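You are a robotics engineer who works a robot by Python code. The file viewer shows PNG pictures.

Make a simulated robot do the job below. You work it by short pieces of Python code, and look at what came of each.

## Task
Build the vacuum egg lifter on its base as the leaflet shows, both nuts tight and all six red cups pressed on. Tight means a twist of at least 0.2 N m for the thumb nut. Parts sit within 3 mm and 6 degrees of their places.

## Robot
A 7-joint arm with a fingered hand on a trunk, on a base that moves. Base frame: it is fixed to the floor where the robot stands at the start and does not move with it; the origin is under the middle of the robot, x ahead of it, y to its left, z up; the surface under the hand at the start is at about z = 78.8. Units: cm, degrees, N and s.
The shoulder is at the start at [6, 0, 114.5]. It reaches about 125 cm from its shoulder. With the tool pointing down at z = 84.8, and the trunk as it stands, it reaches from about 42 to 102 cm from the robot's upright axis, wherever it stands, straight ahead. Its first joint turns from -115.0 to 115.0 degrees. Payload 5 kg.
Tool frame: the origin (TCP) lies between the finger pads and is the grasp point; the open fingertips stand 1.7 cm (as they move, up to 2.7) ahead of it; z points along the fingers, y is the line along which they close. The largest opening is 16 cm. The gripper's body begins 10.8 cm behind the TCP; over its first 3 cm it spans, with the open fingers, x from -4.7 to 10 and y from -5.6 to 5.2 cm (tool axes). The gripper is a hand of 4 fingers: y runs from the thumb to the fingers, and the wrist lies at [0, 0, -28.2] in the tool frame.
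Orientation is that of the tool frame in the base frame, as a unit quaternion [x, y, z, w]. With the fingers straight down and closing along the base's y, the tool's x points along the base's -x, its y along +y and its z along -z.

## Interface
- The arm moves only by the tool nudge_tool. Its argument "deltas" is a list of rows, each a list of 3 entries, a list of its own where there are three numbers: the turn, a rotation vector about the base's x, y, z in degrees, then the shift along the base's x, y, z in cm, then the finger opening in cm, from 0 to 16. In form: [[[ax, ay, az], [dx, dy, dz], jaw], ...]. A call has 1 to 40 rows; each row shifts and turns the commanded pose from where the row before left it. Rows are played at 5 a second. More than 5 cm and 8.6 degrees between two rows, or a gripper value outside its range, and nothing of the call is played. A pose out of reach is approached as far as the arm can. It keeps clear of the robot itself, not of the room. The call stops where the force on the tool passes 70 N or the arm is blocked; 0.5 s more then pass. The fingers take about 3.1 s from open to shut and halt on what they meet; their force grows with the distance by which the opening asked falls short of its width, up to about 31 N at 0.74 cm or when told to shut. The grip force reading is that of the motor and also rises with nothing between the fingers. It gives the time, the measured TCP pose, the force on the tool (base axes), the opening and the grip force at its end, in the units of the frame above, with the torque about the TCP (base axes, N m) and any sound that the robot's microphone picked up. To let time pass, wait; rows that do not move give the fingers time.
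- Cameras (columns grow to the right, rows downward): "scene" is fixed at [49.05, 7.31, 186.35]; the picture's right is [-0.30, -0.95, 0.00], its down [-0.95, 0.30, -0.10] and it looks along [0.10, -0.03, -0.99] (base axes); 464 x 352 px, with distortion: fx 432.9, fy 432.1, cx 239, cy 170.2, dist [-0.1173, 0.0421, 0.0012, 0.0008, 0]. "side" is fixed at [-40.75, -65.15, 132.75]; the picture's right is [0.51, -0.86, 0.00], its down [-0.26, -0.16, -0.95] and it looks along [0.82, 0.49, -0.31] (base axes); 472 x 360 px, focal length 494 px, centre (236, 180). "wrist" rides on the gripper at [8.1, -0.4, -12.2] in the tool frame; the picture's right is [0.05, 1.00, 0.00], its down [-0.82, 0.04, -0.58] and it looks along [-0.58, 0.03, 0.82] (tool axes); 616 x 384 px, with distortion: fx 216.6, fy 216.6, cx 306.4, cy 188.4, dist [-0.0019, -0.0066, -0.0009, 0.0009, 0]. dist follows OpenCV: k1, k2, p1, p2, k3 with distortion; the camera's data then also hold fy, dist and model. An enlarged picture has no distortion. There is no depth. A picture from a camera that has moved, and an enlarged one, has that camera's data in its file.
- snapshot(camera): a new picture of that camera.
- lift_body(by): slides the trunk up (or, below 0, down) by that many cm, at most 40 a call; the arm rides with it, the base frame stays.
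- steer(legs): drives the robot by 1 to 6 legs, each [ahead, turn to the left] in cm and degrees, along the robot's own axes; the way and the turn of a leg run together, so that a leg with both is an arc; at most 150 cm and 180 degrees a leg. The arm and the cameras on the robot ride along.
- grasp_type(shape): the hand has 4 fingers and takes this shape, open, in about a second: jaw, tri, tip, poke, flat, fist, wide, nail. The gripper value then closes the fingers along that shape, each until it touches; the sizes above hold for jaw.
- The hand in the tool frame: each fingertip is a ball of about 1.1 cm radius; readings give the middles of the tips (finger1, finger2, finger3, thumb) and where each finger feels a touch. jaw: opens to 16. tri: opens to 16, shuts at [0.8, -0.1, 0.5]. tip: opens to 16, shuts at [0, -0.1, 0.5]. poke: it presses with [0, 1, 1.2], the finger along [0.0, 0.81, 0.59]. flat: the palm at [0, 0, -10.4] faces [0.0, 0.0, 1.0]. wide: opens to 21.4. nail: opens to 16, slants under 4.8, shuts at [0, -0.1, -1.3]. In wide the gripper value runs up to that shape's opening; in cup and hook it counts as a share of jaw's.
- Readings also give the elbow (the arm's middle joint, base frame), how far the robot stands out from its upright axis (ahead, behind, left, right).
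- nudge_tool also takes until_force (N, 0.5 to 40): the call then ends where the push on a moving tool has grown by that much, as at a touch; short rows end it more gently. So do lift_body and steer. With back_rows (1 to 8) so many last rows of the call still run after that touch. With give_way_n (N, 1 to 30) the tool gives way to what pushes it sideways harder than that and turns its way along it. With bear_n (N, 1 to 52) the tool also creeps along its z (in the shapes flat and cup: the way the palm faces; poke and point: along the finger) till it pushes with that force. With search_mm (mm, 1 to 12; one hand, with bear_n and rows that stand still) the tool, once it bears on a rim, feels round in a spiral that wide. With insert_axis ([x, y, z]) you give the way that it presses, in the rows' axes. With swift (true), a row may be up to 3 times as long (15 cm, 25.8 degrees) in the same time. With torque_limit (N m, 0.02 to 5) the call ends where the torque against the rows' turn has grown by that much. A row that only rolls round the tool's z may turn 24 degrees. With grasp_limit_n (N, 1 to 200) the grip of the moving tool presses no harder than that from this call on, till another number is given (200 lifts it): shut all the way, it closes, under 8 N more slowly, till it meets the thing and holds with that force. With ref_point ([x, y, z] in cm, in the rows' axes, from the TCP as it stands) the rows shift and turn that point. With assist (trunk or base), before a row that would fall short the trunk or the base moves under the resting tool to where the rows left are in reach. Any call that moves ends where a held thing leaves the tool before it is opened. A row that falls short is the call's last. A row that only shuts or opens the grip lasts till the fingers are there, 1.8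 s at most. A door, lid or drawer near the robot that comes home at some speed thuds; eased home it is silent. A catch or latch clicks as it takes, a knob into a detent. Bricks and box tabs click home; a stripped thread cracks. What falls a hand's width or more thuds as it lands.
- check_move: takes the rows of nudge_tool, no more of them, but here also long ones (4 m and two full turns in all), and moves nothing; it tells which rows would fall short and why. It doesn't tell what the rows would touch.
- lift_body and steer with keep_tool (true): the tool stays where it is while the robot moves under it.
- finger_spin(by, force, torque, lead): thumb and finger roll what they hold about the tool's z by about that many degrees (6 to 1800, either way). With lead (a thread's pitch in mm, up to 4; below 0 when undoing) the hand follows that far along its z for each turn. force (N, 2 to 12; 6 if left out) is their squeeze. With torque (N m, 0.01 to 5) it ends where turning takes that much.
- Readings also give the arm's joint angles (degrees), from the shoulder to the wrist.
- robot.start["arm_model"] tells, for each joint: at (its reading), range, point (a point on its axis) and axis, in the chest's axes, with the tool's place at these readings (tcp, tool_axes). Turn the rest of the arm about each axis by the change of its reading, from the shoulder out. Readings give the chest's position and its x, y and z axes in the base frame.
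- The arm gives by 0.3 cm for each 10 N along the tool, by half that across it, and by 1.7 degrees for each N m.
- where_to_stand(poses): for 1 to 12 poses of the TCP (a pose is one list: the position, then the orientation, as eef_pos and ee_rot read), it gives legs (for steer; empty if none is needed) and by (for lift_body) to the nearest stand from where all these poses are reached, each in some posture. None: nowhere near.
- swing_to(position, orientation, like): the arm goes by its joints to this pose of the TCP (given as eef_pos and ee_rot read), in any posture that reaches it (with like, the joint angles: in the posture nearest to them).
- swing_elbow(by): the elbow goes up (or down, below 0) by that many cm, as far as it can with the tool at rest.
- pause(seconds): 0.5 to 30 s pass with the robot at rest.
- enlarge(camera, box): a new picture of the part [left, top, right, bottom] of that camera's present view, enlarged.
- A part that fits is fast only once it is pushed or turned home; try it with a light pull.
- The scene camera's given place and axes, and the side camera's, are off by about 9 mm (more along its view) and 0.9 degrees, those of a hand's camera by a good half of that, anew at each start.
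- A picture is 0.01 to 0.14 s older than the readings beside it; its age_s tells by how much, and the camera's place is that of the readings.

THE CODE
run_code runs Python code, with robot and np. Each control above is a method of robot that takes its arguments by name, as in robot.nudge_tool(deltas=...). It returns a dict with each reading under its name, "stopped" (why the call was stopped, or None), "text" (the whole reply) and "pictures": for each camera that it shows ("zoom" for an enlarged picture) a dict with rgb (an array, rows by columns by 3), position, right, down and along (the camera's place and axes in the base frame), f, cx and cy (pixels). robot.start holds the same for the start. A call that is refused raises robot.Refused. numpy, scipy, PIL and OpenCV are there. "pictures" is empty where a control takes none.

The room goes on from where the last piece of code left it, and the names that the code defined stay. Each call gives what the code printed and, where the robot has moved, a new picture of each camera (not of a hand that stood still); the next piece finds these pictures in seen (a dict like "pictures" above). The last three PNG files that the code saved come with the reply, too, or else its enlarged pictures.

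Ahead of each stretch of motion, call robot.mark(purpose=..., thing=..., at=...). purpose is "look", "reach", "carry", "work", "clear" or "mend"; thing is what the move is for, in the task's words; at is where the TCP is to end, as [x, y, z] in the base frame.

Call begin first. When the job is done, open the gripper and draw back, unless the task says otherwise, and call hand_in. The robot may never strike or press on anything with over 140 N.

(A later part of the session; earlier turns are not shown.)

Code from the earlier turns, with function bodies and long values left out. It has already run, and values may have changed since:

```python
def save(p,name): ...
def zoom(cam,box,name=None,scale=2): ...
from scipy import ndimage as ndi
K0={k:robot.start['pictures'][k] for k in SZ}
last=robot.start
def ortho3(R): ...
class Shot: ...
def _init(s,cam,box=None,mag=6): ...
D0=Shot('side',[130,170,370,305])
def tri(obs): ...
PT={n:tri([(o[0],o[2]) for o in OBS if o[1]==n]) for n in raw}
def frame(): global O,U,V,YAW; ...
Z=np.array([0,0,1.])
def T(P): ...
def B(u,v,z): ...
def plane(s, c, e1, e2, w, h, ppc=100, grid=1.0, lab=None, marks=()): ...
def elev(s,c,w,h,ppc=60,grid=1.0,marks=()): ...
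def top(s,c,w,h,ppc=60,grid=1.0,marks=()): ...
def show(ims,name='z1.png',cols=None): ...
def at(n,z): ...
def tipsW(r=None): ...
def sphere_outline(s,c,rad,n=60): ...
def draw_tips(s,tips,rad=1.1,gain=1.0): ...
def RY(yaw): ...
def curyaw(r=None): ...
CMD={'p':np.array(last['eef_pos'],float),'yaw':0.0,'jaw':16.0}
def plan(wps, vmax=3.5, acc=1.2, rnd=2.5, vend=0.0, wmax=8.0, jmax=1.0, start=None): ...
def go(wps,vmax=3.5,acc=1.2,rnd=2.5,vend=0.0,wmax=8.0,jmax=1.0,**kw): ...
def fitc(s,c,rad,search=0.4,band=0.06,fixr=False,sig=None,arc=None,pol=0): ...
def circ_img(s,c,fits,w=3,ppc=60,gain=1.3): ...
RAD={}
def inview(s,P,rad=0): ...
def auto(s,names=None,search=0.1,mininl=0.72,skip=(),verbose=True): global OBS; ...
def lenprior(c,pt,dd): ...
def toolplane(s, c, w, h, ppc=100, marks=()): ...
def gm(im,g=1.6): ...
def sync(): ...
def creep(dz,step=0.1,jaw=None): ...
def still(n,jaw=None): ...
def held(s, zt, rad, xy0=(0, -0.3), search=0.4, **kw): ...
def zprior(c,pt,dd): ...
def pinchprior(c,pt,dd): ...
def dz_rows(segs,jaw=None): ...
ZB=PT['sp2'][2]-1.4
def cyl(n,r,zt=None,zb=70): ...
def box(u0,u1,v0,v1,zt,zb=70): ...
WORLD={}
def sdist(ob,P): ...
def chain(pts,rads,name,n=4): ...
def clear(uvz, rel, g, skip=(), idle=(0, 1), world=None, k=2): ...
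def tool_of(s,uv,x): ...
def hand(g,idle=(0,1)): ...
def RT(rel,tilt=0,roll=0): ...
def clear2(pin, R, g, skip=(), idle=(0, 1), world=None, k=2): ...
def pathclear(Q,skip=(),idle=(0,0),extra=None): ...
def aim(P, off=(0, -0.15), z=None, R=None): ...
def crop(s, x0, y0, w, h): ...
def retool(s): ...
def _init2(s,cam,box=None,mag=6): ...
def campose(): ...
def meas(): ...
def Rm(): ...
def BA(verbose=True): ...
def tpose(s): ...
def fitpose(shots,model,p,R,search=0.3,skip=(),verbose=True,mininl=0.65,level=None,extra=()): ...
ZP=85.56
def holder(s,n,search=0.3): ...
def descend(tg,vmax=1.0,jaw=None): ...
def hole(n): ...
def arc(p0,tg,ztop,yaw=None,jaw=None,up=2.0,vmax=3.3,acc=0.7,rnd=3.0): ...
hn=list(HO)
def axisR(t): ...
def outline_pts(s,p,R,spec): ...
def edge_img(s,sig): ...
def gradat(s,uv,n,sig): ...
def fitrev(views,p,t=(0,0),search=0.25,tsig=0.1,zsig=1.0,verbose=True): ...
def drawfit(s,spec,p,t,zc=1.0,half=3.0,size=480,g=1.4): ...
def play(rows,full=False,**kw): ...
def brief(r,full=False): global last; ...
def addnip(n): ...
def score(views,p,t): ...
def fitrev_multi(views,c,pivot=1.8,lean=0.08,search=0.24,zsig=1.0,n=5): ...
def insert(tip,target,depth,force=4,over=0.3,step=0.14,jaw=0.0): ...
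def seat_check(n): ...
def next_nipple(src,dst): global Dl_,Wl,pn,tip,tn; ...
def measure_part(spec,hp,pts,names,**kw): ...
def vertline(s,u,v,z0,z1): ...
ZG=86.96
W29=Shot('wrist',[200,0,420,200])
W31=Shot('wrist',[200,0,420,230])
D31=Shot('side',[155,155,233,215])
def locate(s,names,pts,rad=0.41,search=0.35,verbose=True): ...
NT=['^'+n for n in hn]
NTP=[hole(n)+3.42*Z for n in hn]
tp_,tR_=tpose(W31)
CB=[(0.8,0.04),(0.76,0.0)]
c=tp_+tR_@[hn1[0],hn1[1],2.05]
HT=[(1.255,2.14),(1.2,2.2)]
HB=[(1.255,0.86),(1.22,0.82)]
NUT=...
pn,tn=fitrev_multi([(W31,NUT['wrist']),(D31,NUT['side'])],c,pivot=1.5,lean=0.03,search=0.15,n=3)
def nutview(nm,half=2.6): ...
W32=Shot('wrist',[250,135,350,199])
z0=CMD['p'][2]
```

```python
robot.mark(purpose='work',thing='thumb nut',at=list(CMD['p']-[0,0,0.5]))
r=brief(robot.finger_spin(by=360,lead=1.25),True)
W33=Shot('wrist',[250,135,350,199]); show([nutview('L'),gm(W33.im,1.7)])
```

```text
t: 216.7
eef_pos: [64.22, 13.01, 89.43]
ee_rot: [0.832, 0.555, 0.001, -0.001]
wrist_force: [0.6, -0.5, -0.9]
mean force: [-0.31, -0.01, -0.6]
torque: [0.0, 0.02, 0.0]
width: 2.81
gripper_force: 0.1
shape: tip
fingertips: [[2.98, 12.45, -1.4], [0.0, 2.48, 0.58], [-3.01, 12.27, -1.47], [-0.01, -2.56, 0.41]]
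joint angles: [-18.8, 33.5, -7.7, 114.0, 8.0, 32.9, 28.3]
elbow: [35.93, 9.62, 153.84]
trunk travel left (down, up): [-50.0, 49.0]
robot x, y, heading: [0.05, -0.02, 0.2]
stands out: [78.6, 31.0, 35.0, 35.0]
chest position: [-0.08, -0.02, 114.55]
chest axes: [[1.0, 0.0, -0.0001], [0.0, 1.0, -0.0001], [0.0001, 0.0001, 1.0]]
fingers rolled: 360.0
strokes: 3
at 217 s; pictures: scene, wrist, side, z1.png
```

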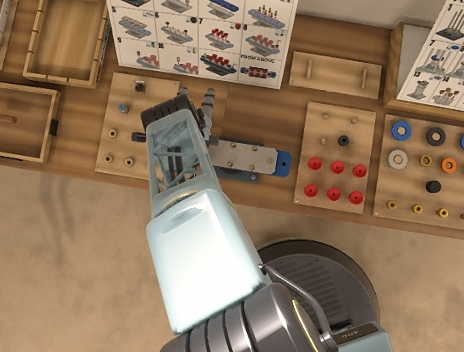

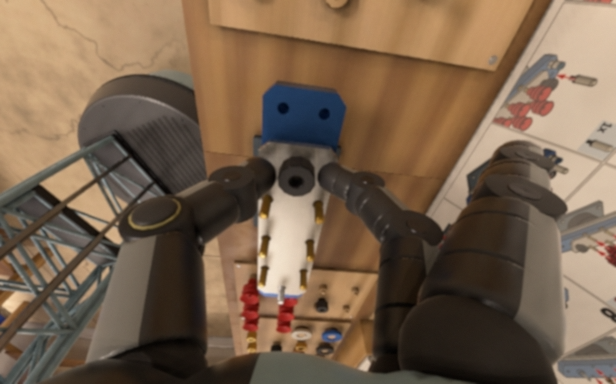

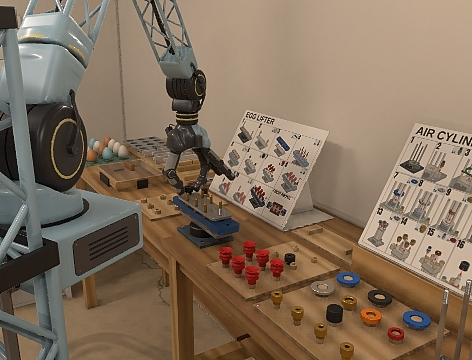

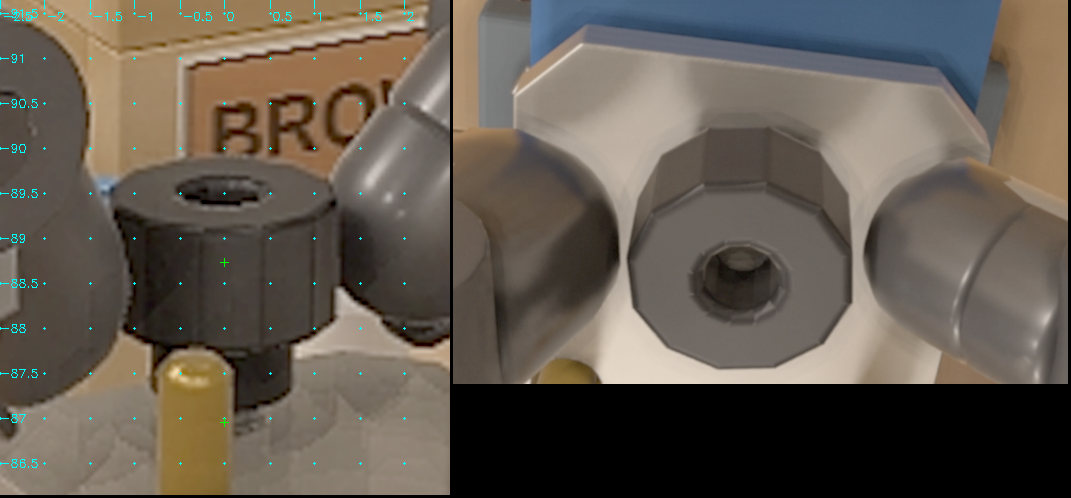

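```python
CMD['yaw']=YAW+((curyaw()-YAW+180)%360-180); CMD['jaw']=2.8
W34=Shot('wrist',[230,80,370,300]); locate(W34,NT+['E1','E2'],NTP+[B(-12.3,0.02-1.5,ZP),B(-12.3,0.02+1.5,ZP)],[0.385]*6+[0.41]*2,search=0.3); tp_,tR_=tpose(W34)
f=fitc(W34,at('studL',89.53),1.25,search=0.2); print(T(f['c']),f['inl'],'in tool',(f['c']-tp_)@tR_,'tcp',T(tp_),CMD['yaw']-YAW)
CMD['p']=tp_.copy()
rows=[[[0,0,22],[0,0,0],2.7] for _ in range(9)]
for kw in({},{'ref_point':[0.1,-0.2,0]}):
    try: print(robot.check_move(deltas=rows,**kw)['text'][:200])
    except Exception as ex: print('refused',ex)
S34=Shot('scene',[200,130,300,188]); show([gm(top(S34,B(0,0,ZP+3.6),24,8,50,1,[hole(n)+3.6*Z for n in hn]),1.2)])
```

```text
locate [('^F1', 1.7), ('^F2', 0.3), ('E1', 0.3), ('E2', 0.4)] [ 0.038 -0.033 -0.158] [-0.015 -0.038 -0.104]
[-8.832 -0.004 89.53 ] 0.6388888888888888 in tool [ 0.078 -0.13  -0.297] tcp [-8.765  0.132 89.233] -85.17153097782048
every row is in reach
fingertips at the last pose, as now bent (base frame): [[51.5, 11.1, 90.8], [61.6, 13.2, 88.7], [52.0, 17.0, 90.8], [66.7, 12.8, 88.9]]
every row is in reach
fingertips at the last pose, as now bent (base frame): [[51.8, 10.7, 90.8], [61.9, 12.8, 88.7], [52.3, 16.7, 90.8], [67.0, 12.4, 88.9]]
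at 217 s; pictures: scene, wrist, side, z1.png
```

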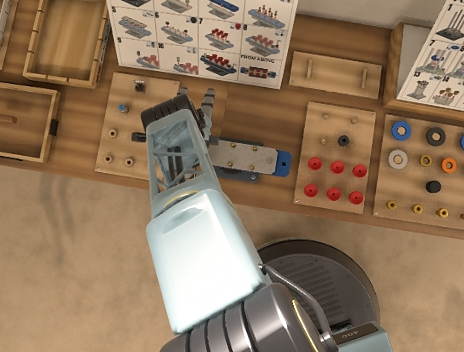

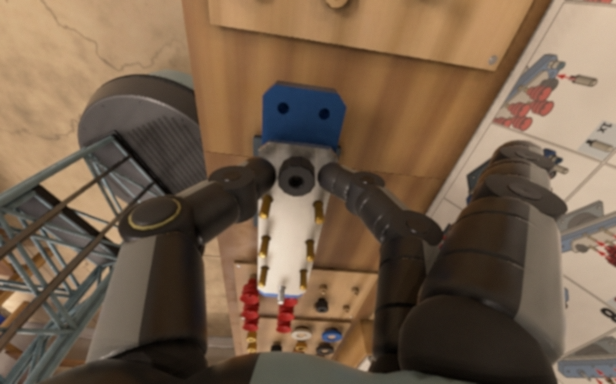

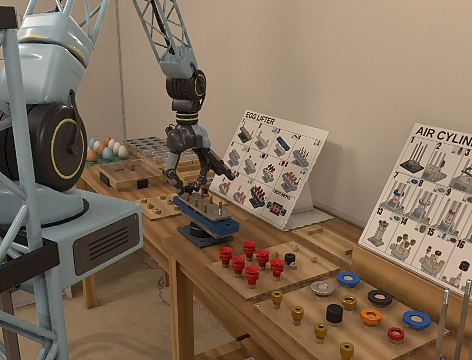

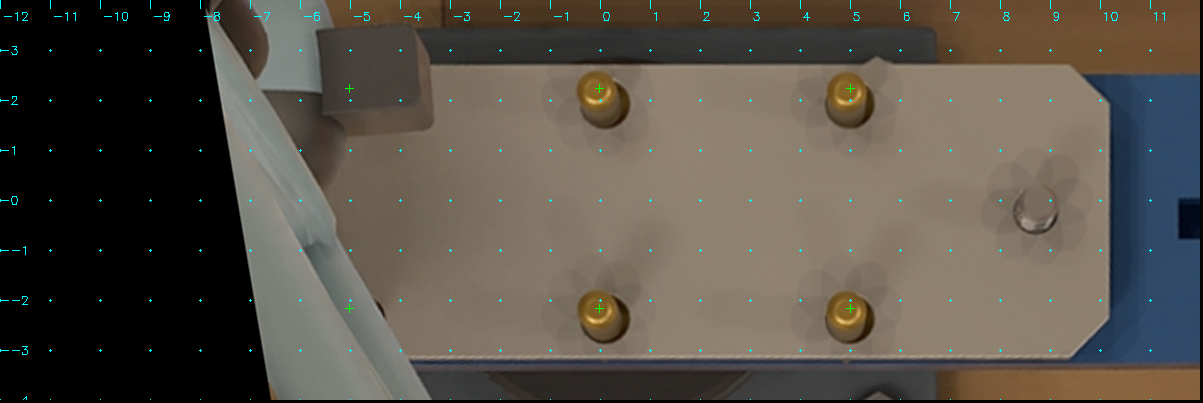

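```python
def turnrows(deg,jaw,wmax=24.0):
    n=2
    while True:
        v=np.minimum(np.minimum(12*(np.arange(n)+1),10*(n-np.arange(n))),wmax)
        if v.sum()>=abs(deg): break
        n+=1
    v=v*deg/v.sum(); return [[[0,0,float(a)],[0,0,0],jaw] for a in v]
AX=np.array([0.05,-0.15,0])
def turn(rows,**kw):
    R0_=RY(CMD['yaw']); ref=R0_.apply(AX); centre=CMD['p']+ref; y0=CMD['yaw']
    r=robot.nudge_tool(deltas=rows,ref_point=[float(x) for x in ref],**kw); brief(r)
    y=y0+sum(x[0][2] for x in rows); CMD['jaw']=rows[-1][2]
    if r['stopped']:
        import re
        k=int(re.search(r'row (\d+)',r['stopped']).group(1)); y=y0+sum(x[0][2] for x in rows[:k]); y+=(curyaw(r)-y+180)%360-180
    CMD['yaw']=y; CMD['p']=centre+np.sum([x[1] for x in rows],axis=0)-RY(y).apply(AX)
    print('    yaw cmd %.1f'%(y-YAW),'read-cmd',(meas()+r['eef_pos'])/2-CMD['p'])
    return r
def stroke(a,b,grip=8,tq=0.12):
    r=turn(([] if CMD['jaw']>0 else still(1,2.7))+turnrows(YAW+a-CMD['yaw'],2.7)+still(1,0.0),grasp_limit_n=grip); assert not r['stopped']
    return turn(turnrows(b-a,0.0),torque_limit=tq)
r=stroke(110,-110)
W35=Shot('wrist',[250,135,350,199]); show([nutview('L'),gm(W35.im,1.7)])
```

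```text
t 220.4 uvz [-9.074 -0.502 89.33 ] rel 109.6 F [0.4, 0.5, -0.1] Tq [-0.02, 0.01, 0.0] w 2.32 gf 4.7
    touch: [-, [0.31, 1.03, 0.61], -, [0.1, -1.55, 0.45]]
    yaw cmd 110.0 read-cmd [-0.247  0.285  0.102]
t 223.0 uvz [-8.697  0.031 89.19 ] rel -110.4 F [4.6, -1.4, 0.1] Tq [-0.01, -0.1, -0.02] w 2.16 gf 7.8
    touch: [-, [0.06, 0.99, 0.59], -, [-0.1, -1.42, 0.44]]
    yaw cmd -110.0 read-cmd [ 0.013 -0.009  0.014]
at 223 s; pictures: scene, wrist, side, z1.png
```

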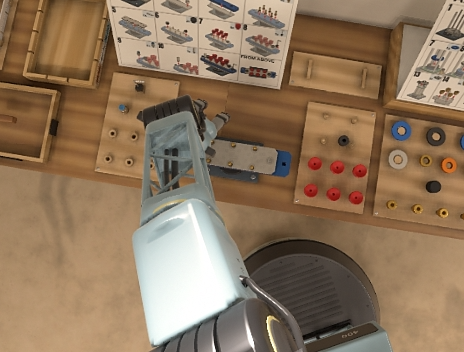

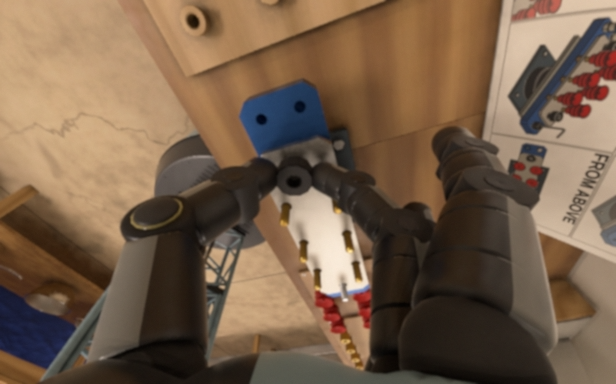

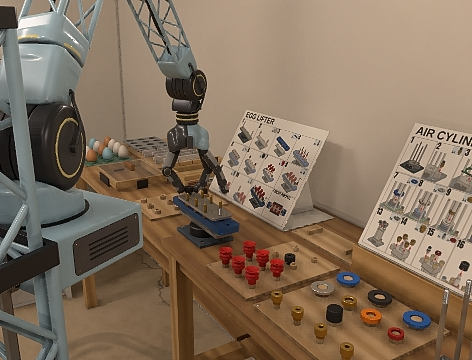

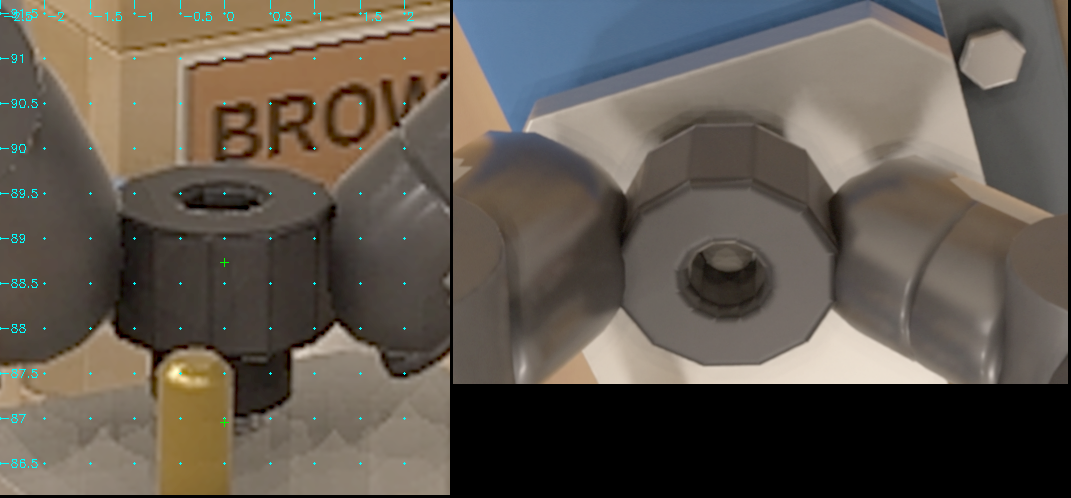

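```python
AX=np.array([-0.02,-0.1,0])
for i in range(4):
    r=stroke(110,-110)
    if r['stopped']: break
W35=Shot('wrist',[250,135,350,199]); show([nutview('L'),gm(W35.im,1.7)])
```

```text
t 228.0 uvz [-8.839 -0.324 89.26 ] rel 109.6 F [0.1, 0.5, 0.4] Tq [0.02, 0.0, 0.0] w 2.06 gf 8.6
    touch: [-, [0.01, 0.86, 0.62], -, [0.03, -1.51, 0.43]]
    yaw cmd 110.0 read-cmd [-0.201  0.247  0.082]
t 230.7 uvz [-8.889 -0.012 89.29 ] rel -110.9 F [3.3, -1.3, -0.1] Tq [-0.05, -0.07, 0.03] w 1.89 gf 8.0
    touch: [-, [0.02, 1.03, 0.69], -, [0.18, -1.29, 0.37]]
    yaw cmd -110.0 read-cmd [0.036 0.051 0.077]
t 235.8 uvz [-8.873 -0.454 89.36 ] rel 109.7 F [-1.2, 0.1, -0.3] Tq [-0.02, 0.01, 0.04] w 2.23 gf 8.1
    touch: [-, [-0.11, 1.0, 0.63], -, [0.1, -1.46, 0.43]]
    yaw cmd 110.0 read-cmd [-0.255  0.265  0.155]
t 238.5 uvz [-8.822 -0.011 89.36 ] rel -110.7 F [4.8, -2.5, 0.1] Tq [-0.04, -0.03, 0.0] w 2.12 gf 8.5
    touch: [-, [-0.11, 1.05, 0.6], -, [0.13, -1.31, 0.37]]
    yaw cmd -110.0 read-cmd [-0.033  0.104  0.031]
t 242.9 uvz [-8.8  -0.27 89.29] rel 109.7 F [1.5, -1.5, 0.6] Tq [-0.01, -0.04, -0.02] w 2.15 gf 7.6
    touch: [-, [0.13, 1.08, 0.58], -, [-0.35, -1.48, 0.36]]
    yaw cmd 110.0 read-cmd [-0.23   0.133  0.121]
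t 245.5 uvz [-8.997  0.045 89.34 ] rel -110.9 F [2.9, 0.7, 0.5] Tq [-0.03, -0.01, 0.02] w 2.03 gf 8.3
    touch: [-, [0.1, 1.1, 0.6], -, [-0.08, -1.28, 0.44]]
    yaw cmd -110.0 read-cmd [0.123 0.168 0.132]
t 250.2 uvz [-8.715 -0.237 89.29 ] rel 109.9 F [0.3, 0.0, -0.8] Tq [-0.02, 0.0, 0.0] w 1.99 gf 8.2
    touch: [-, [0.0, 0.87, 0.71], -, [0.03, -1.45, 0.37]]
    yaw cmd 110.0 read-cmd [-0.253  0.079  0.073]
t 252.9 uvz [-8.943  0.05  89.34 ] rel -110.7 F [3.6, -3.0, -0.1] Tq [-0.04, -0.06, 0.07] w 1.81 gf 7.3
    touch: [-, [0.0, 1.09, 0.75], -, [0.0, -1.31, 0.44]]
    yaw cmd -110.0 read-cmd [0.078 0.171 0.13 ]
at 253 s; pictures: scene, wrist, side, z1.png
```

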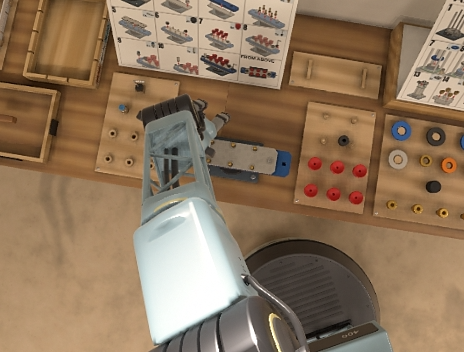

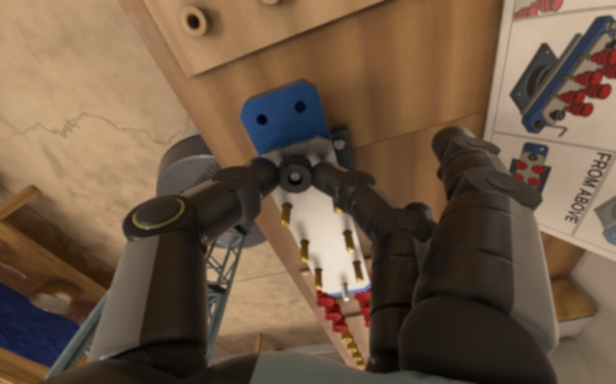

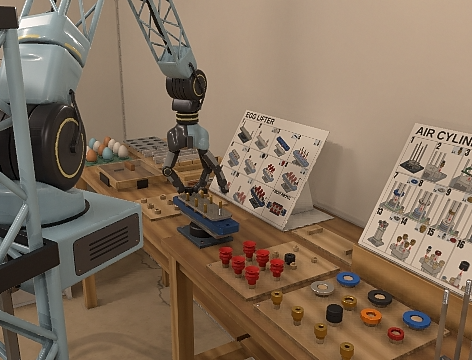

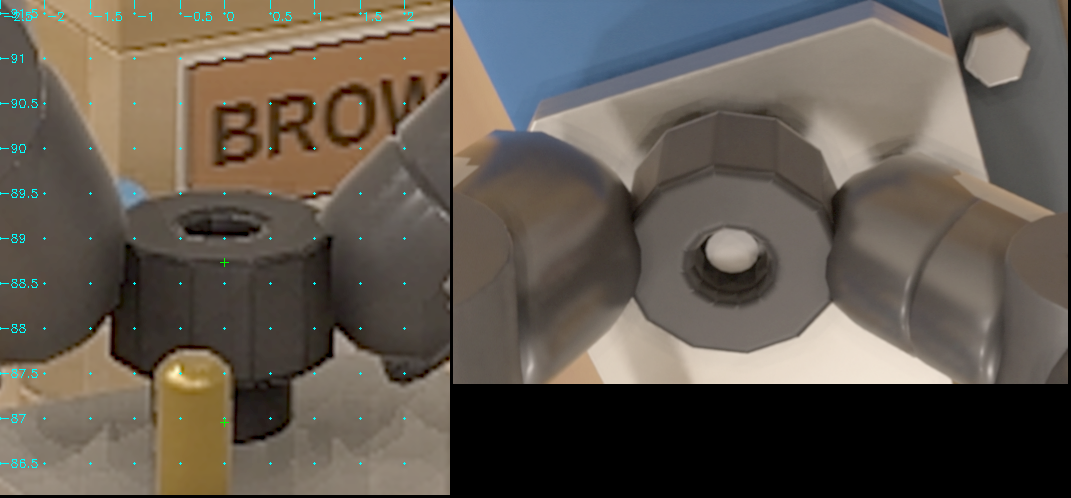

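```python
def tighten(a,b,dz=0.0,dxy=(0,0,0),grip=25,tq=0.3,step=3.0):
    rows=still(1,2.7)+turnrows(YAW+a-CMD['yaw'],2.7,wmax=8.4)
    n=len(rows)-1
    for x in rows[1:]: x[1]=[float(v) for v in (np.array(dxy)+[0,0,dz])/n]
    r=turn(rows+still(2,0.0),grasp_limit_n=grip); assert not r['stopped']
    n=int(np.ceil(abs(b-a)/step)); r=turn([[[0,0,(b-a)/n],[0,0,0],0.0] for _ in range(n)],torque_limit=tq); return r
r=tighten(-62,-118,-0.35,0.08*V)
W36=Shot('wrist',[250,135,350,199]); show([nutview('L'),gm(W36.im,1.7)])
```

```text
t 258.0 uvz [-8.889  0.011 88.98 ] rel -62.1 F [0.8, 1.7, 0.4] Tq [0.03, -0.06, -0.06] w 2.07 gf 25.1
    mean force: [-0.56, 0.08, -0.19] | touch: [-, [0.1, 1.19, 0.61], -, [0.01, -1.18, 0.23]]
    yaw cmd -62.0 read-cmd [-0.03   0.171  0.06 ]
t 262.1 uvz [-8.854  0.051 88.97 ] rel -118.0 F [0.2, 2.8, 0.3] Tq [-0.03, -0.05, 0.1] w 2.07 gf 25.0
    touch: [-, [-0.04, 1.21, 0.51], -, [-0.02, -1.26, 0.31]]
    yaw cmd -118.0 read-cmd [-0.014  0.134  0.065]
at 262 s; pictures: scene, wrist, side, z1.png
```

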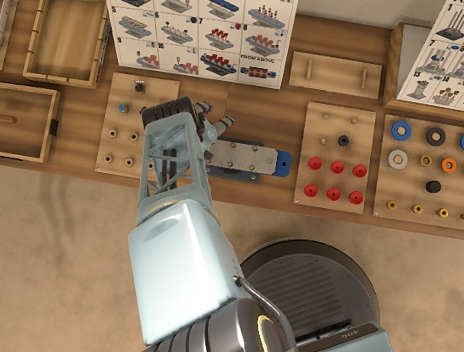

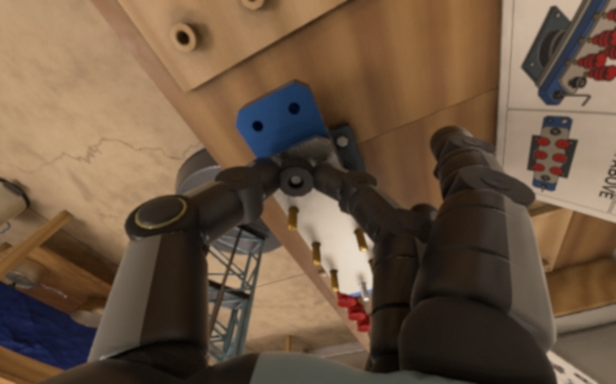

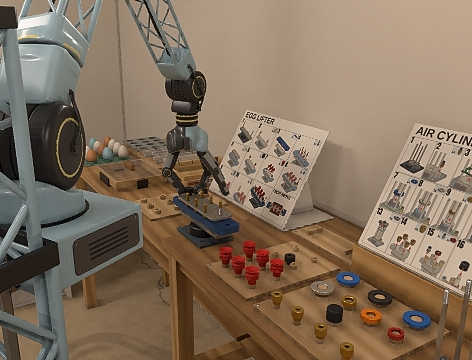

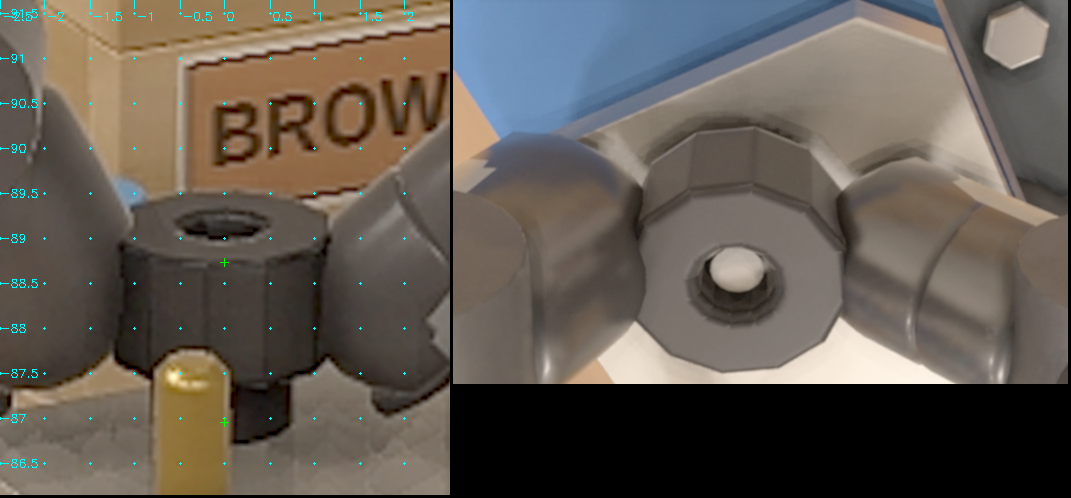

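```python
def nutangle(W,nm,z=89.15):
    # phase of the 12 corners, in degrees modulo 30, base frame
    f=fitc(W,at('stud'+nm,z),1.25,search=0.35); c=f['c']; th=np.radians(np.arange(0,360,1.0)); rr=np.arange(1.12,1.38,0.005)
    P=c+rr[None,:,None]*np.stack([np.cos(th),np.sin(th),0*th],1)[:,None,:]; im=np.sqrt(W.sample(P).astype(float)+4).sum(-1)
    g=np.abs(ndi.gaussian_filter1d(im,3,axis=1,order=1)); best=[]
    for ph in np.arange(0,30,0.5):
        a=(np.degrees(th)-ph)%30-15; m=max(((g[np.arange(360),np.clip(((R_*np.cos(np.radians(15))/np.cos(np.radians(a))-1.12)/0.005).round().astype(int),0,len(rr)-1)]**0.5).mean()) for R_ in np.arange(1.22,1.33,0.01)); best.append(m)
    return np.arange(0,30,0.5)[np.argmax(best)]
print('phase',nutangle(W35,'L'),nutangle(W36,'L'))
r=tighten(-62,-118)
W37=Shot('wrist',[250,135,350,199]); print('phase',nutangle(W37,'L')); show([nutview('L'),gm(W37.im,1.7)])
```

```text
phase 21.5 29.0
t 266.2 uvz [-8.978 -0.036 88.9  ] rel -62.6 F [1.1, 0.2, 0.8] Tq [-0.01, -0.04, -0.07] w 1.98 gf 25.5
    mean force: [0.77, 0.11, 0.35] | touch: [-, [0.14, 1.21, 0.64], -, [-0.07, -1.22, 0.43]]
    yaw cmd -62.0 read-cmd [-0.048  0.148  0.06 ]
t 271.2 uvz [-8.947 -0.008 88.89 ] rel -117.9 F [-0.4, 2.7, -0.7] Tq [0.02, -0.03, 0.24] w 1.93 gf 24.5
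    touch: [-, [0.0, 1.22, 0.62], -, [0.02, -1.12, 0.33]]
    yaw cmd -118.0 read-cmd [-0.008  0.179  0.072]
phase 12.5
at 271 s; pictures: scene, wrist, side, z1.png
```

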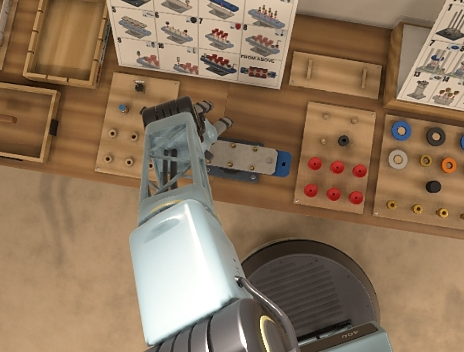

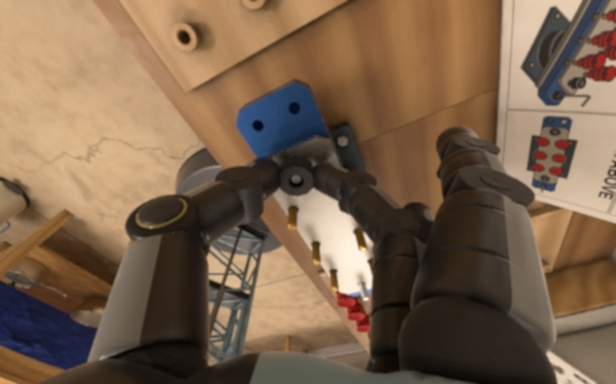

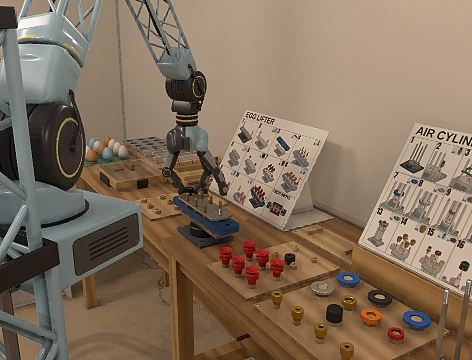

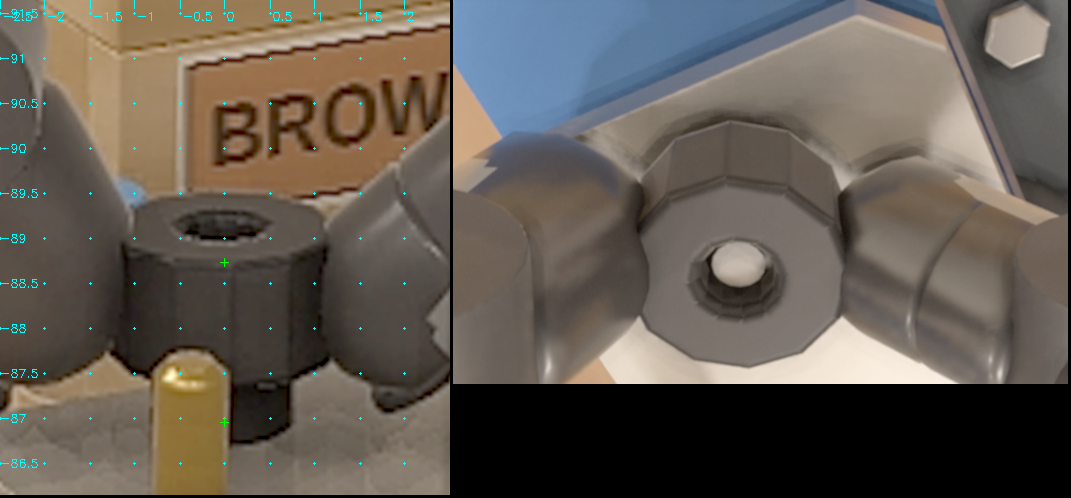

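```python
r=tighten(-70,-110,grip=28,tq=0.38)
r2=brief(robot.pause(seconds=0.5))
W38=Shot('wrist',[250,135,350,199]); print('phase',nutangle(W38,'L')); show([nutview('L'),gm(W38.im,1.7)])
```

```text
t 275.1 uvz [-8.933 -0.035 88.9  ] rel -70.4 F [-1.6, -0.1, 0.2] Tq [-0.02, -0.05, -0.02] w 1.99 gf 27.8
    mean force: [-1.36, -0.22, 0.08] | touch: [-, [0.04, 1.22, 0.5], -, [0.04, -1.28, 0.45]]
    yaw cmd -70.0 read-cmd [-0.118  0.158  0.072]
t 279.9 uvz [-8.919 -0.061 88.9  ] rel -110.0 F [0.5, 3.6, -0.4] Tq [0.03, -0.08, 0.38] w 1.99 gf 27.9
    touch: [-, [-0.08, 1.26, 0.55], -, [0.14, -1.13, 0.34]]
    yaw cmd -110.0 read-cmd [-0.104  0.145  0.061]
t 280.4 uvz [-8.919 -0.061 88.9  ] rel -110.0 F [0.3, 2.3, -0.2] Tq [-0.02, -0.04, 0.32] w 1.99 gf 28.1
    mean force: [0.57, 2.91, -0.3] | touch: [-, [-0.1, 1.1, 0.55], -, [0.05, -1.21, 0.43]]
phase 11.5
at 280 s; pictures: scene, wrist, side, z1.png
```

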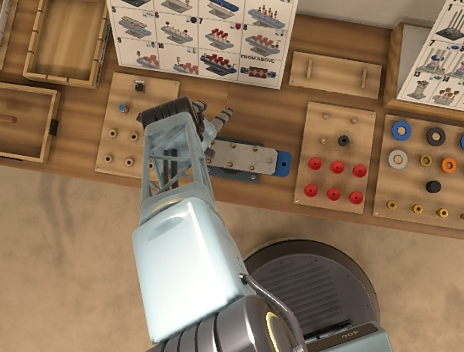

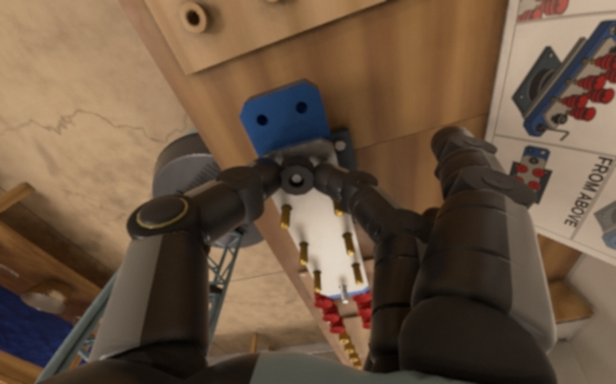

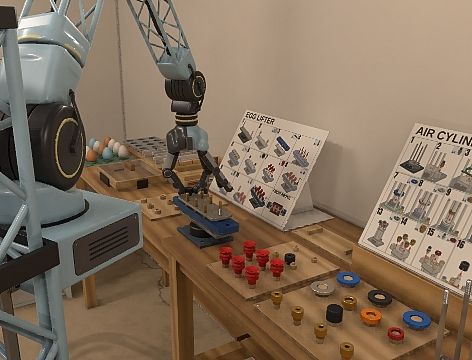

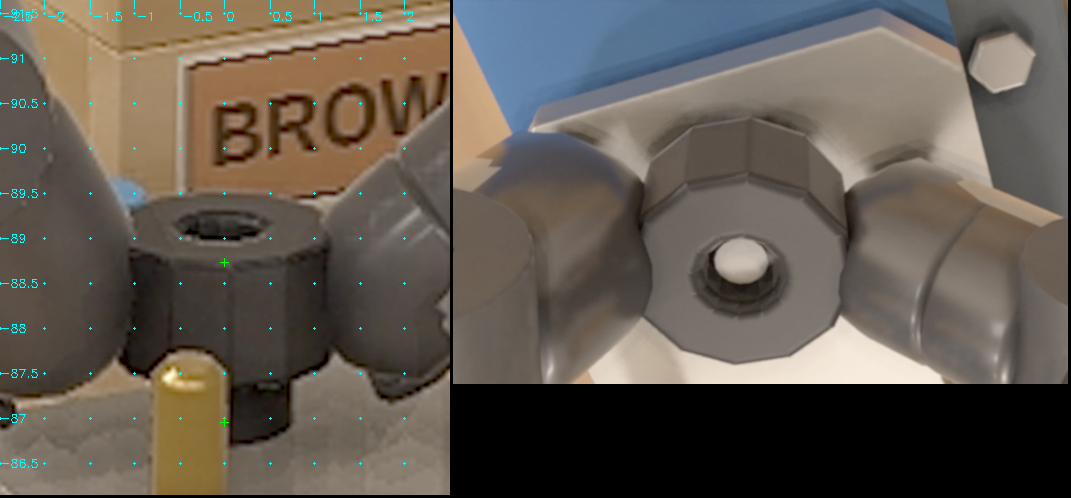

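```python
WORLD['nutL']=cyl('studL',1.3,89.16)
robot.mark(purpose='clear',thing='thumb nut',at=list(CMD['p']+[0,0,4]))
play(still(1,3.2))
RN=RY(YAW-72).as_matrix()
p0=CMD['p'].copy(); tg=aim(PT['nut2'],(0,-0.15),85.3,RN)
rows,Q=plan([(p0+[0,0,4.2],YAW-108),(tg+[0,0,7.3],YAW-72),(tg,)],vmax=3.6,acc=0.9,rnd=2.5,wmax=8.3)
pc=pathclear(Q,skip=['nut2','nutL']); print(len(rows),pc); assert pc[0][0][0]>0.2
robot.mark(purpose='reach',thing='second thumb nut',at=list(at('nut2',80.9)))
r=play(rows)
W39=Shot('wrist',[200,0,420,200])
PT['pgt1']=at('pg1',ZB+1.0); PT['pgt3']=at('pg3',ZB+1.0)
nn=['nut2','cB1','cB2']; locate(W39,nn,[PT[n] for n in nn],[1.26,1.6,1.6]); tp_,tR_=tpose(W39)
f=fitc(W39,PT['nut2'],1.26,search=0.2); print((f['c']-tp_)@tR_,f['inl'],f['c']-PT['nut2'],'vision-cmd',tp_-CMD['p'])
show(gm(crop(W39,230,100,150,100),1.3))
```

```text
t 281.9 uvz [-8.857 -0.052 89.1  ] rel -110.5 F [-0.1, -0.2, -0.2] Tq [0.03, 0.01, -0.02] w 3.25 gf 0.0
    mean force: [-0.11, 0.59, -0.71]
    read-cmd [-0.151  0.16   0.172] -0.46 tips [-0.05, 2.61, 0.63] [0.0, -2.77, 0.42] idle [2.99, 11.71, -0.78]
18 [((0.47, 'grey', 'thumb'), array([-8.7,  0.2, 89.2])), ((0.77, 'grey', 'thumb'), array([-8.7,  0.2, 89.5]))]
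t 285.8 uvz [26.265  8.512 85.47 ] rel -72.4 F [0.8, 0.7, -0.4] Tq [0.01, -0.01, -0.01] w 3.25 gf 0.1
    read-cmd [-0.098  0.139  0.186] -0.46 tips [-0.05, 2.61, 0.63] [0.0, -2.77, 0.42] idle [3.02, 11.92, -1.0]
locate [] [0. 0. 0.] [0. 0. 0.]
[-0.086 -0.16   4.455] 0.6944444444444444 [-0.035  0.065  0.   ] vision-cmd [-0.025  0.147  0.202]
at 286 s; pictures: scene, wrist, side, z1.png
```

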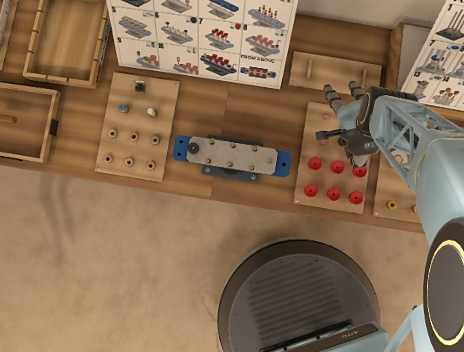

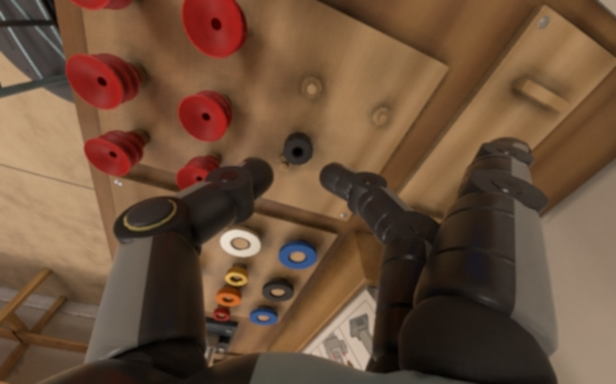

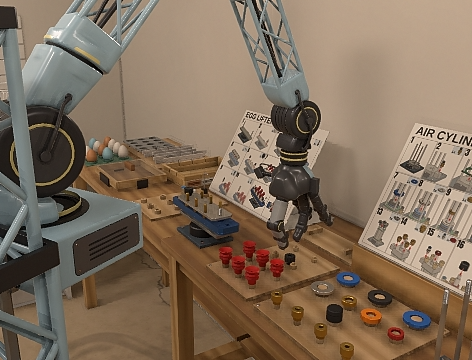

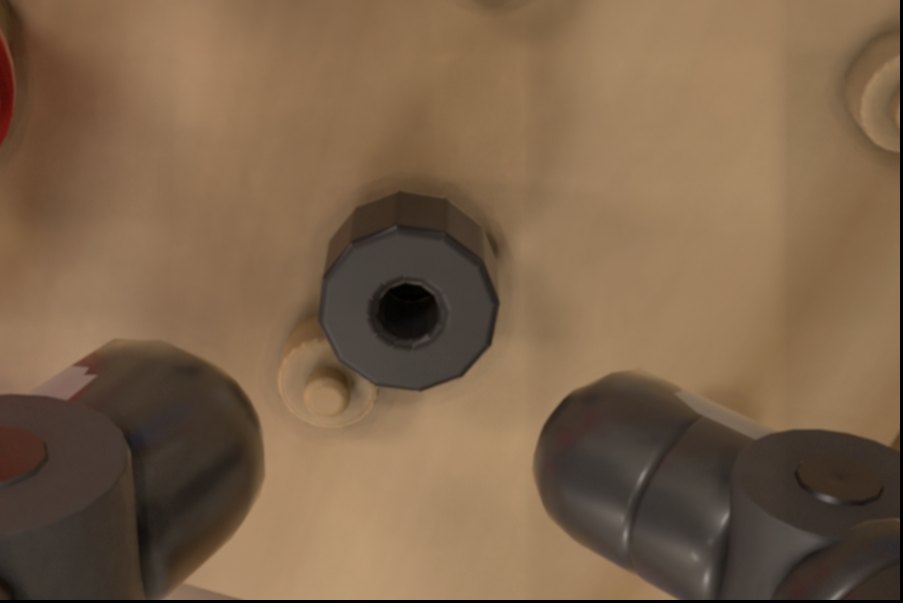

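```python
print(f['r']); CMD['p']=tp_.copy(); CMD['yaw']-=0.4; tg=aim(f['c'],(0.0,-0.17),80.92,tR_)
r=play(descend(tg,vmax=0.9)+still(1,2.9)+still(2,0.0),grasp_limit_n=3)
assert 1.7<r['width']<2.4 and not r['stopped']
WORLD.pop('nut2'); RAD.pop('nut2')
robot.mark(purpose='carry',thing='second thumb nut',at=list(at('studR',89.4)))
p0=CMD['p'].copy(); Rr=RY(YAW-66).as_matrix(); tg=aim(PT['studR'],(0.0,-0.2),91.5,Rr)
go([(p0+[0,0,4.0],)],vmax=1.8,acc=0.5,vend=1.0)
rows,Q=plan([(p0+[0,0,12.3],),(tg+[0,0,1.7],YAW-66),(tg,)],vmax=3.2,rnd=2.0,wmax=8.3)
pc=pathclear(Q,idle=(0,1)); print(len(rows),pc); assert pc[0][0][0]>0.3
r=play(rows,grasp_limit_n=6)
W40=Shot('wrist',[200,0,420,230]); D40=Shot('side',[182,170,260,230])
locate(W40,NT,NTP,0.385,search=0.3); tp_,tR_=tpose(W40)
c=tp_+tR_@[0,-0.2,1.95]
pn,tn=fitrev_multi([(W40,NUT['wrist']),(D40,NUT['side'])],c,pivot=1.5,lean=0.03,search=0.18,n=3); print((pn-tp_)@tR_,'to stud',T(PT['studR'])-T(pn))
show([drawfit(W40,NUT['wrist'],pn,tn,1.3,2.2,400,1.8),drawfit(D40,NUT['side'],pn,tn,0.3,2.5,400,1.8),gm(top(W40,at('studR',ZG),2.5,2.5,160,0.5,[at('studR',ZG)]),1.2)])
```

```text
1.265179619537197
t 288.9 uvz [26.109  8.487 80.77 ] rel -72.4 F [0.6, 0.2, -0.6] Tq [0.03, -0.01, -0.01] w 1.96 gf 3.1
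    mean force: [-0.09, 0.17, -0.15] | touch: [-, [-0.02, 1.26, 0.61], -, [-0.04, -1.14, 0.38]]
    read-cmd [-0.087  0.049 -0.168] -0.04 tips [-0.01, 2.08, 0.68] [0.0, -2.31, 0.44] idle [2.99, 11.67, -0.82]
t 290.4 uvz [26.242  8.534 84.96 ] rel -72.4 F [0.7, -0.1, 0.1] Tq [-0.03, -0.02, 0.02] w 1.95 gf 3.2
    touch: [-, [0.0, 1.09, 0.61], -, [0.08, -1.17, 0.43]]
    read-cmd [-0.06   0.028 -0.023] 0.01 tips [-0.01, 2.08, 0.68] [0.0, -2.31, 0.44] idle [2.99, 10.99, -0.54]
12 [((1.25, 'studR', 'thumb'), array([ 8.7,  0.2, 91.5])), ((1.47, 'studR', 'thumb'), array([ 8.7,  0.2, 91.7]))]
t 293.2 uvz [ 8.685 -0.032 91.41 ] rel -65.8 F [-1.0, 0.4, -1.2] Tq [0.06, 0.03, 0.02] w 1.83 gf 6.5
    touch: [-, [0.02, 1.19, 0.57], -, [-0.05, -1.18, 0.52]]
    read-cmd [-0.114  0.021 -0.081] 0.14 tips [0.04, 2.0, 0.64] [-0.01, -2.18, 0.39] idle [3.0, 9.51, 0.29]
locate [('^B2', 1.9), ('^F2', 1.3), ('^F3', 1.8)] [ 0.106 -0.058 -0.056] [-0.014  0.004 -0.026]
fit [ 8.807  0.07  89.56 ] lean(u,v) deg [0.181 4.275] [('wrist', 40, 46), ('side', 13, 26)]
[ 0.1   -0.211  1.811] to stud [-0.009 -0.07  -0.819]
at 293 s; pictures: scene, wrist, side, z1.png
```

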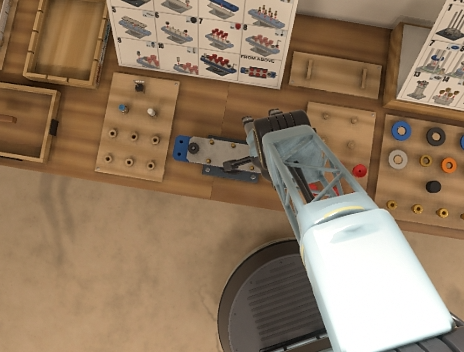

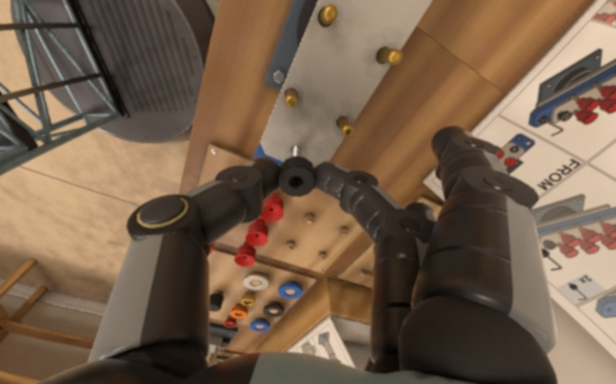

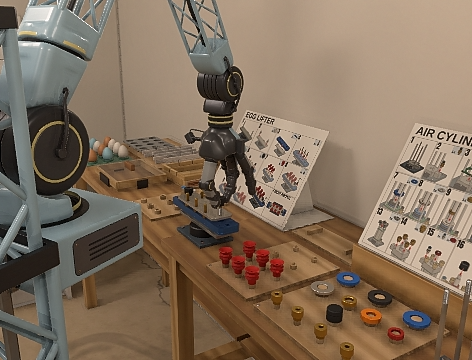

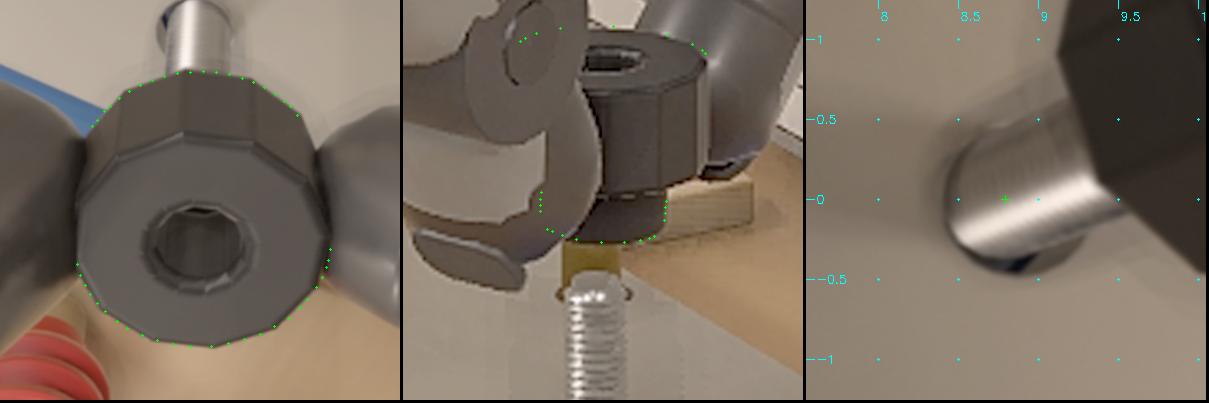

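```python
CMD['p']=tp_.copy()
d=(PT['studR']-0.02*V-pn)*[1,1,0]
rows=[[[0,0,0],list(d+[0,0,-0.3]),0.0]]+dz_rows([(-0.3,0.3),(-0.5,0.17)])
for k in range(3): rows.append([[0,0,0],list(-0.02*V+[0,0,-0.22]),0.0])
rows+=creep(-0.7,0.1)
z0=CMD['p'][2]; r=play(rows,until_force=3); print('went',z0-CMD['p'][2])
W41=Shot('wrist',[200,0,420,230]); D41=Shot('side',[182,175,260,235])
locate(W41,NT,NTP,0.385,search=0.3); tp_,tR_=tpose(W41)
NUT2={'wrist':NUT['wrist'],'side':[('cap',HT,10,45,6),('side',0.78,0.1,0.35,4,(1,)),('cap',CB,150,185,7)]}
pn,tn=fitrev_multi([(W41,NUT2['wrist']),(D41,NUT2['side'])],tp_+tR_@[0.1,-0.2,1.85],pivot=1.5,lean=0.04,search=0.15,n=3); print((pn-tp_)@tR_)
show([drawfit(W41,NUT['wrist'],pn,tn,1.3,2.2,400,1.8),nutview('R')])
```

```text
t 296.1 uvz [ 8.597 -0.19  89.34 ] rel -65.8 F [-0.6, -0.5, -1.3] Tq [0.0, -0.04, 0.0] w 1.8 gf 6.2
    touch: [-, [-0.04, 1.18, 0.71], -, [0.05, -1.15, 0.39]] | stopped in row 12: the force on the tool changed by as much as was asked; the commanded pose now lies on the row's line, as far along as the tool got
    read-cmd [-0.185  0.219  0.   ] -0.00 tips [0.04, 2.0, 0.64] [-0.01, -2.18, 0.39] idle [3.0, 9.51, 0.29]
went 1.996608008093645
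locate [('^B2', 4.1), ('^B3', 2.7), ('^F2', 2.3), ('^F3', 1.8)] [ 0.187 -0.083 -0.048] [-0.023  0.005  0.003]
fit [ 8.854 -0.054 87.486] lean(u,v) deg [-0.742  4.027] [('wrist', 37, 46), ('side', 12, 17)]
[ 0.032 -0.229  1.876]
at 296 s; pictures: scene, wrist, side, z1.png
```

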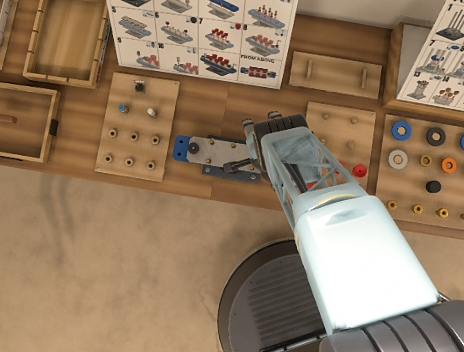

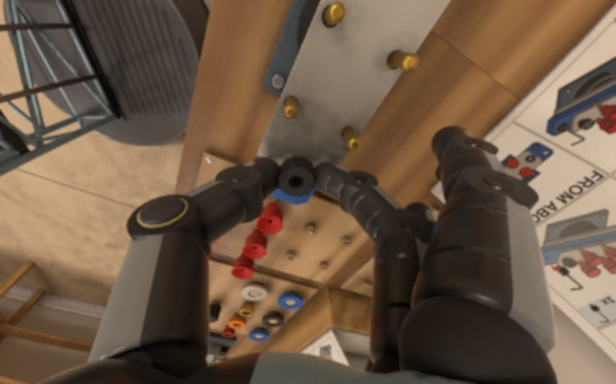

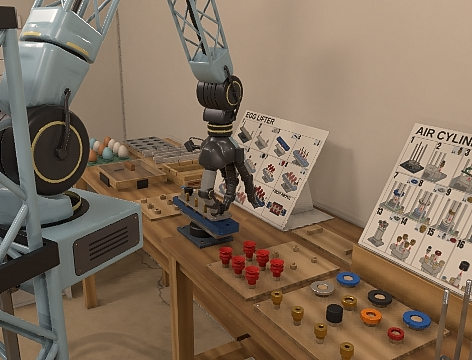

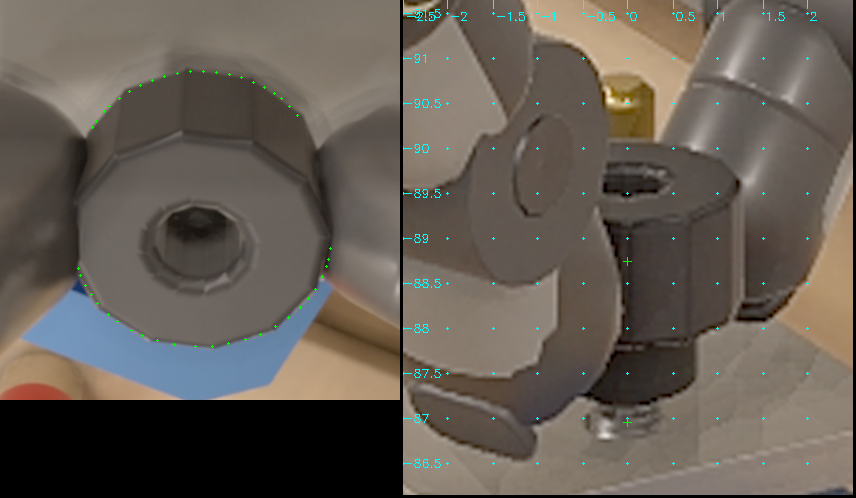

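```python
print([l for l in last['text'].split('\n') if 'joint' in l])
CMD['p']=tp_.copy(); AX=np.array([0.0,-0.15,0])
robot.mark(purpose='work',thing='second thumb nut',at=list(CMD['p']-[0,0,0.5]))
n=21; rows=[[[0,0,-170/n],[0,0,-0.14/n],0.0] for _ in range(n)]
print(robot.check_move(deltas=rows)['text'][:200])
r=turn(rows,torque_limit=0.12,grasp_limit_n=8); print([l for l in last['text'].split('\n') if 'joint' in l])
W42=Shot('wrist',[250,135,350,199]); show([nutview('R'),gm(W42.im,1.7)])
```

```text
['joint angles: [1.1, 26.5, -2.3, 127.9, 2.7, 25.3, -2.3]', "joints allow a turn about the tool's z of: [230.0, -230.0]"]
every row is in reach
fingertips at the last pose, as now bent (base frame): [[46.9, -6.7, 88.7], [54.1, -2.8, 88.4], [46.2, -0.7, 88.7], [58.2, -2.4, 88.7]]
t 300.7 uvz [ 8.722 -0.126 89.25 ] rel 124.1 F [5.1, 0.6, 1.1] Tq [0.0, -0.02, 0.08] w 1.83 gf 7.7
    touch: [-, [-0.04, 1.1, 0.54], -, [-0.04, -1.34, 0.51]]
    yaw cmd -236.0 read-cmd [-0.031  0.182  0.084]
['joint angles: [-34.6, 34.8, -44.7, 128.0, 45.3, 34.2, 129.0]', "joints allow a turn about the tool's z of: [60.0, -360.0]"]
at 301 s; pictures: scene, wrist, side, z1.png
```

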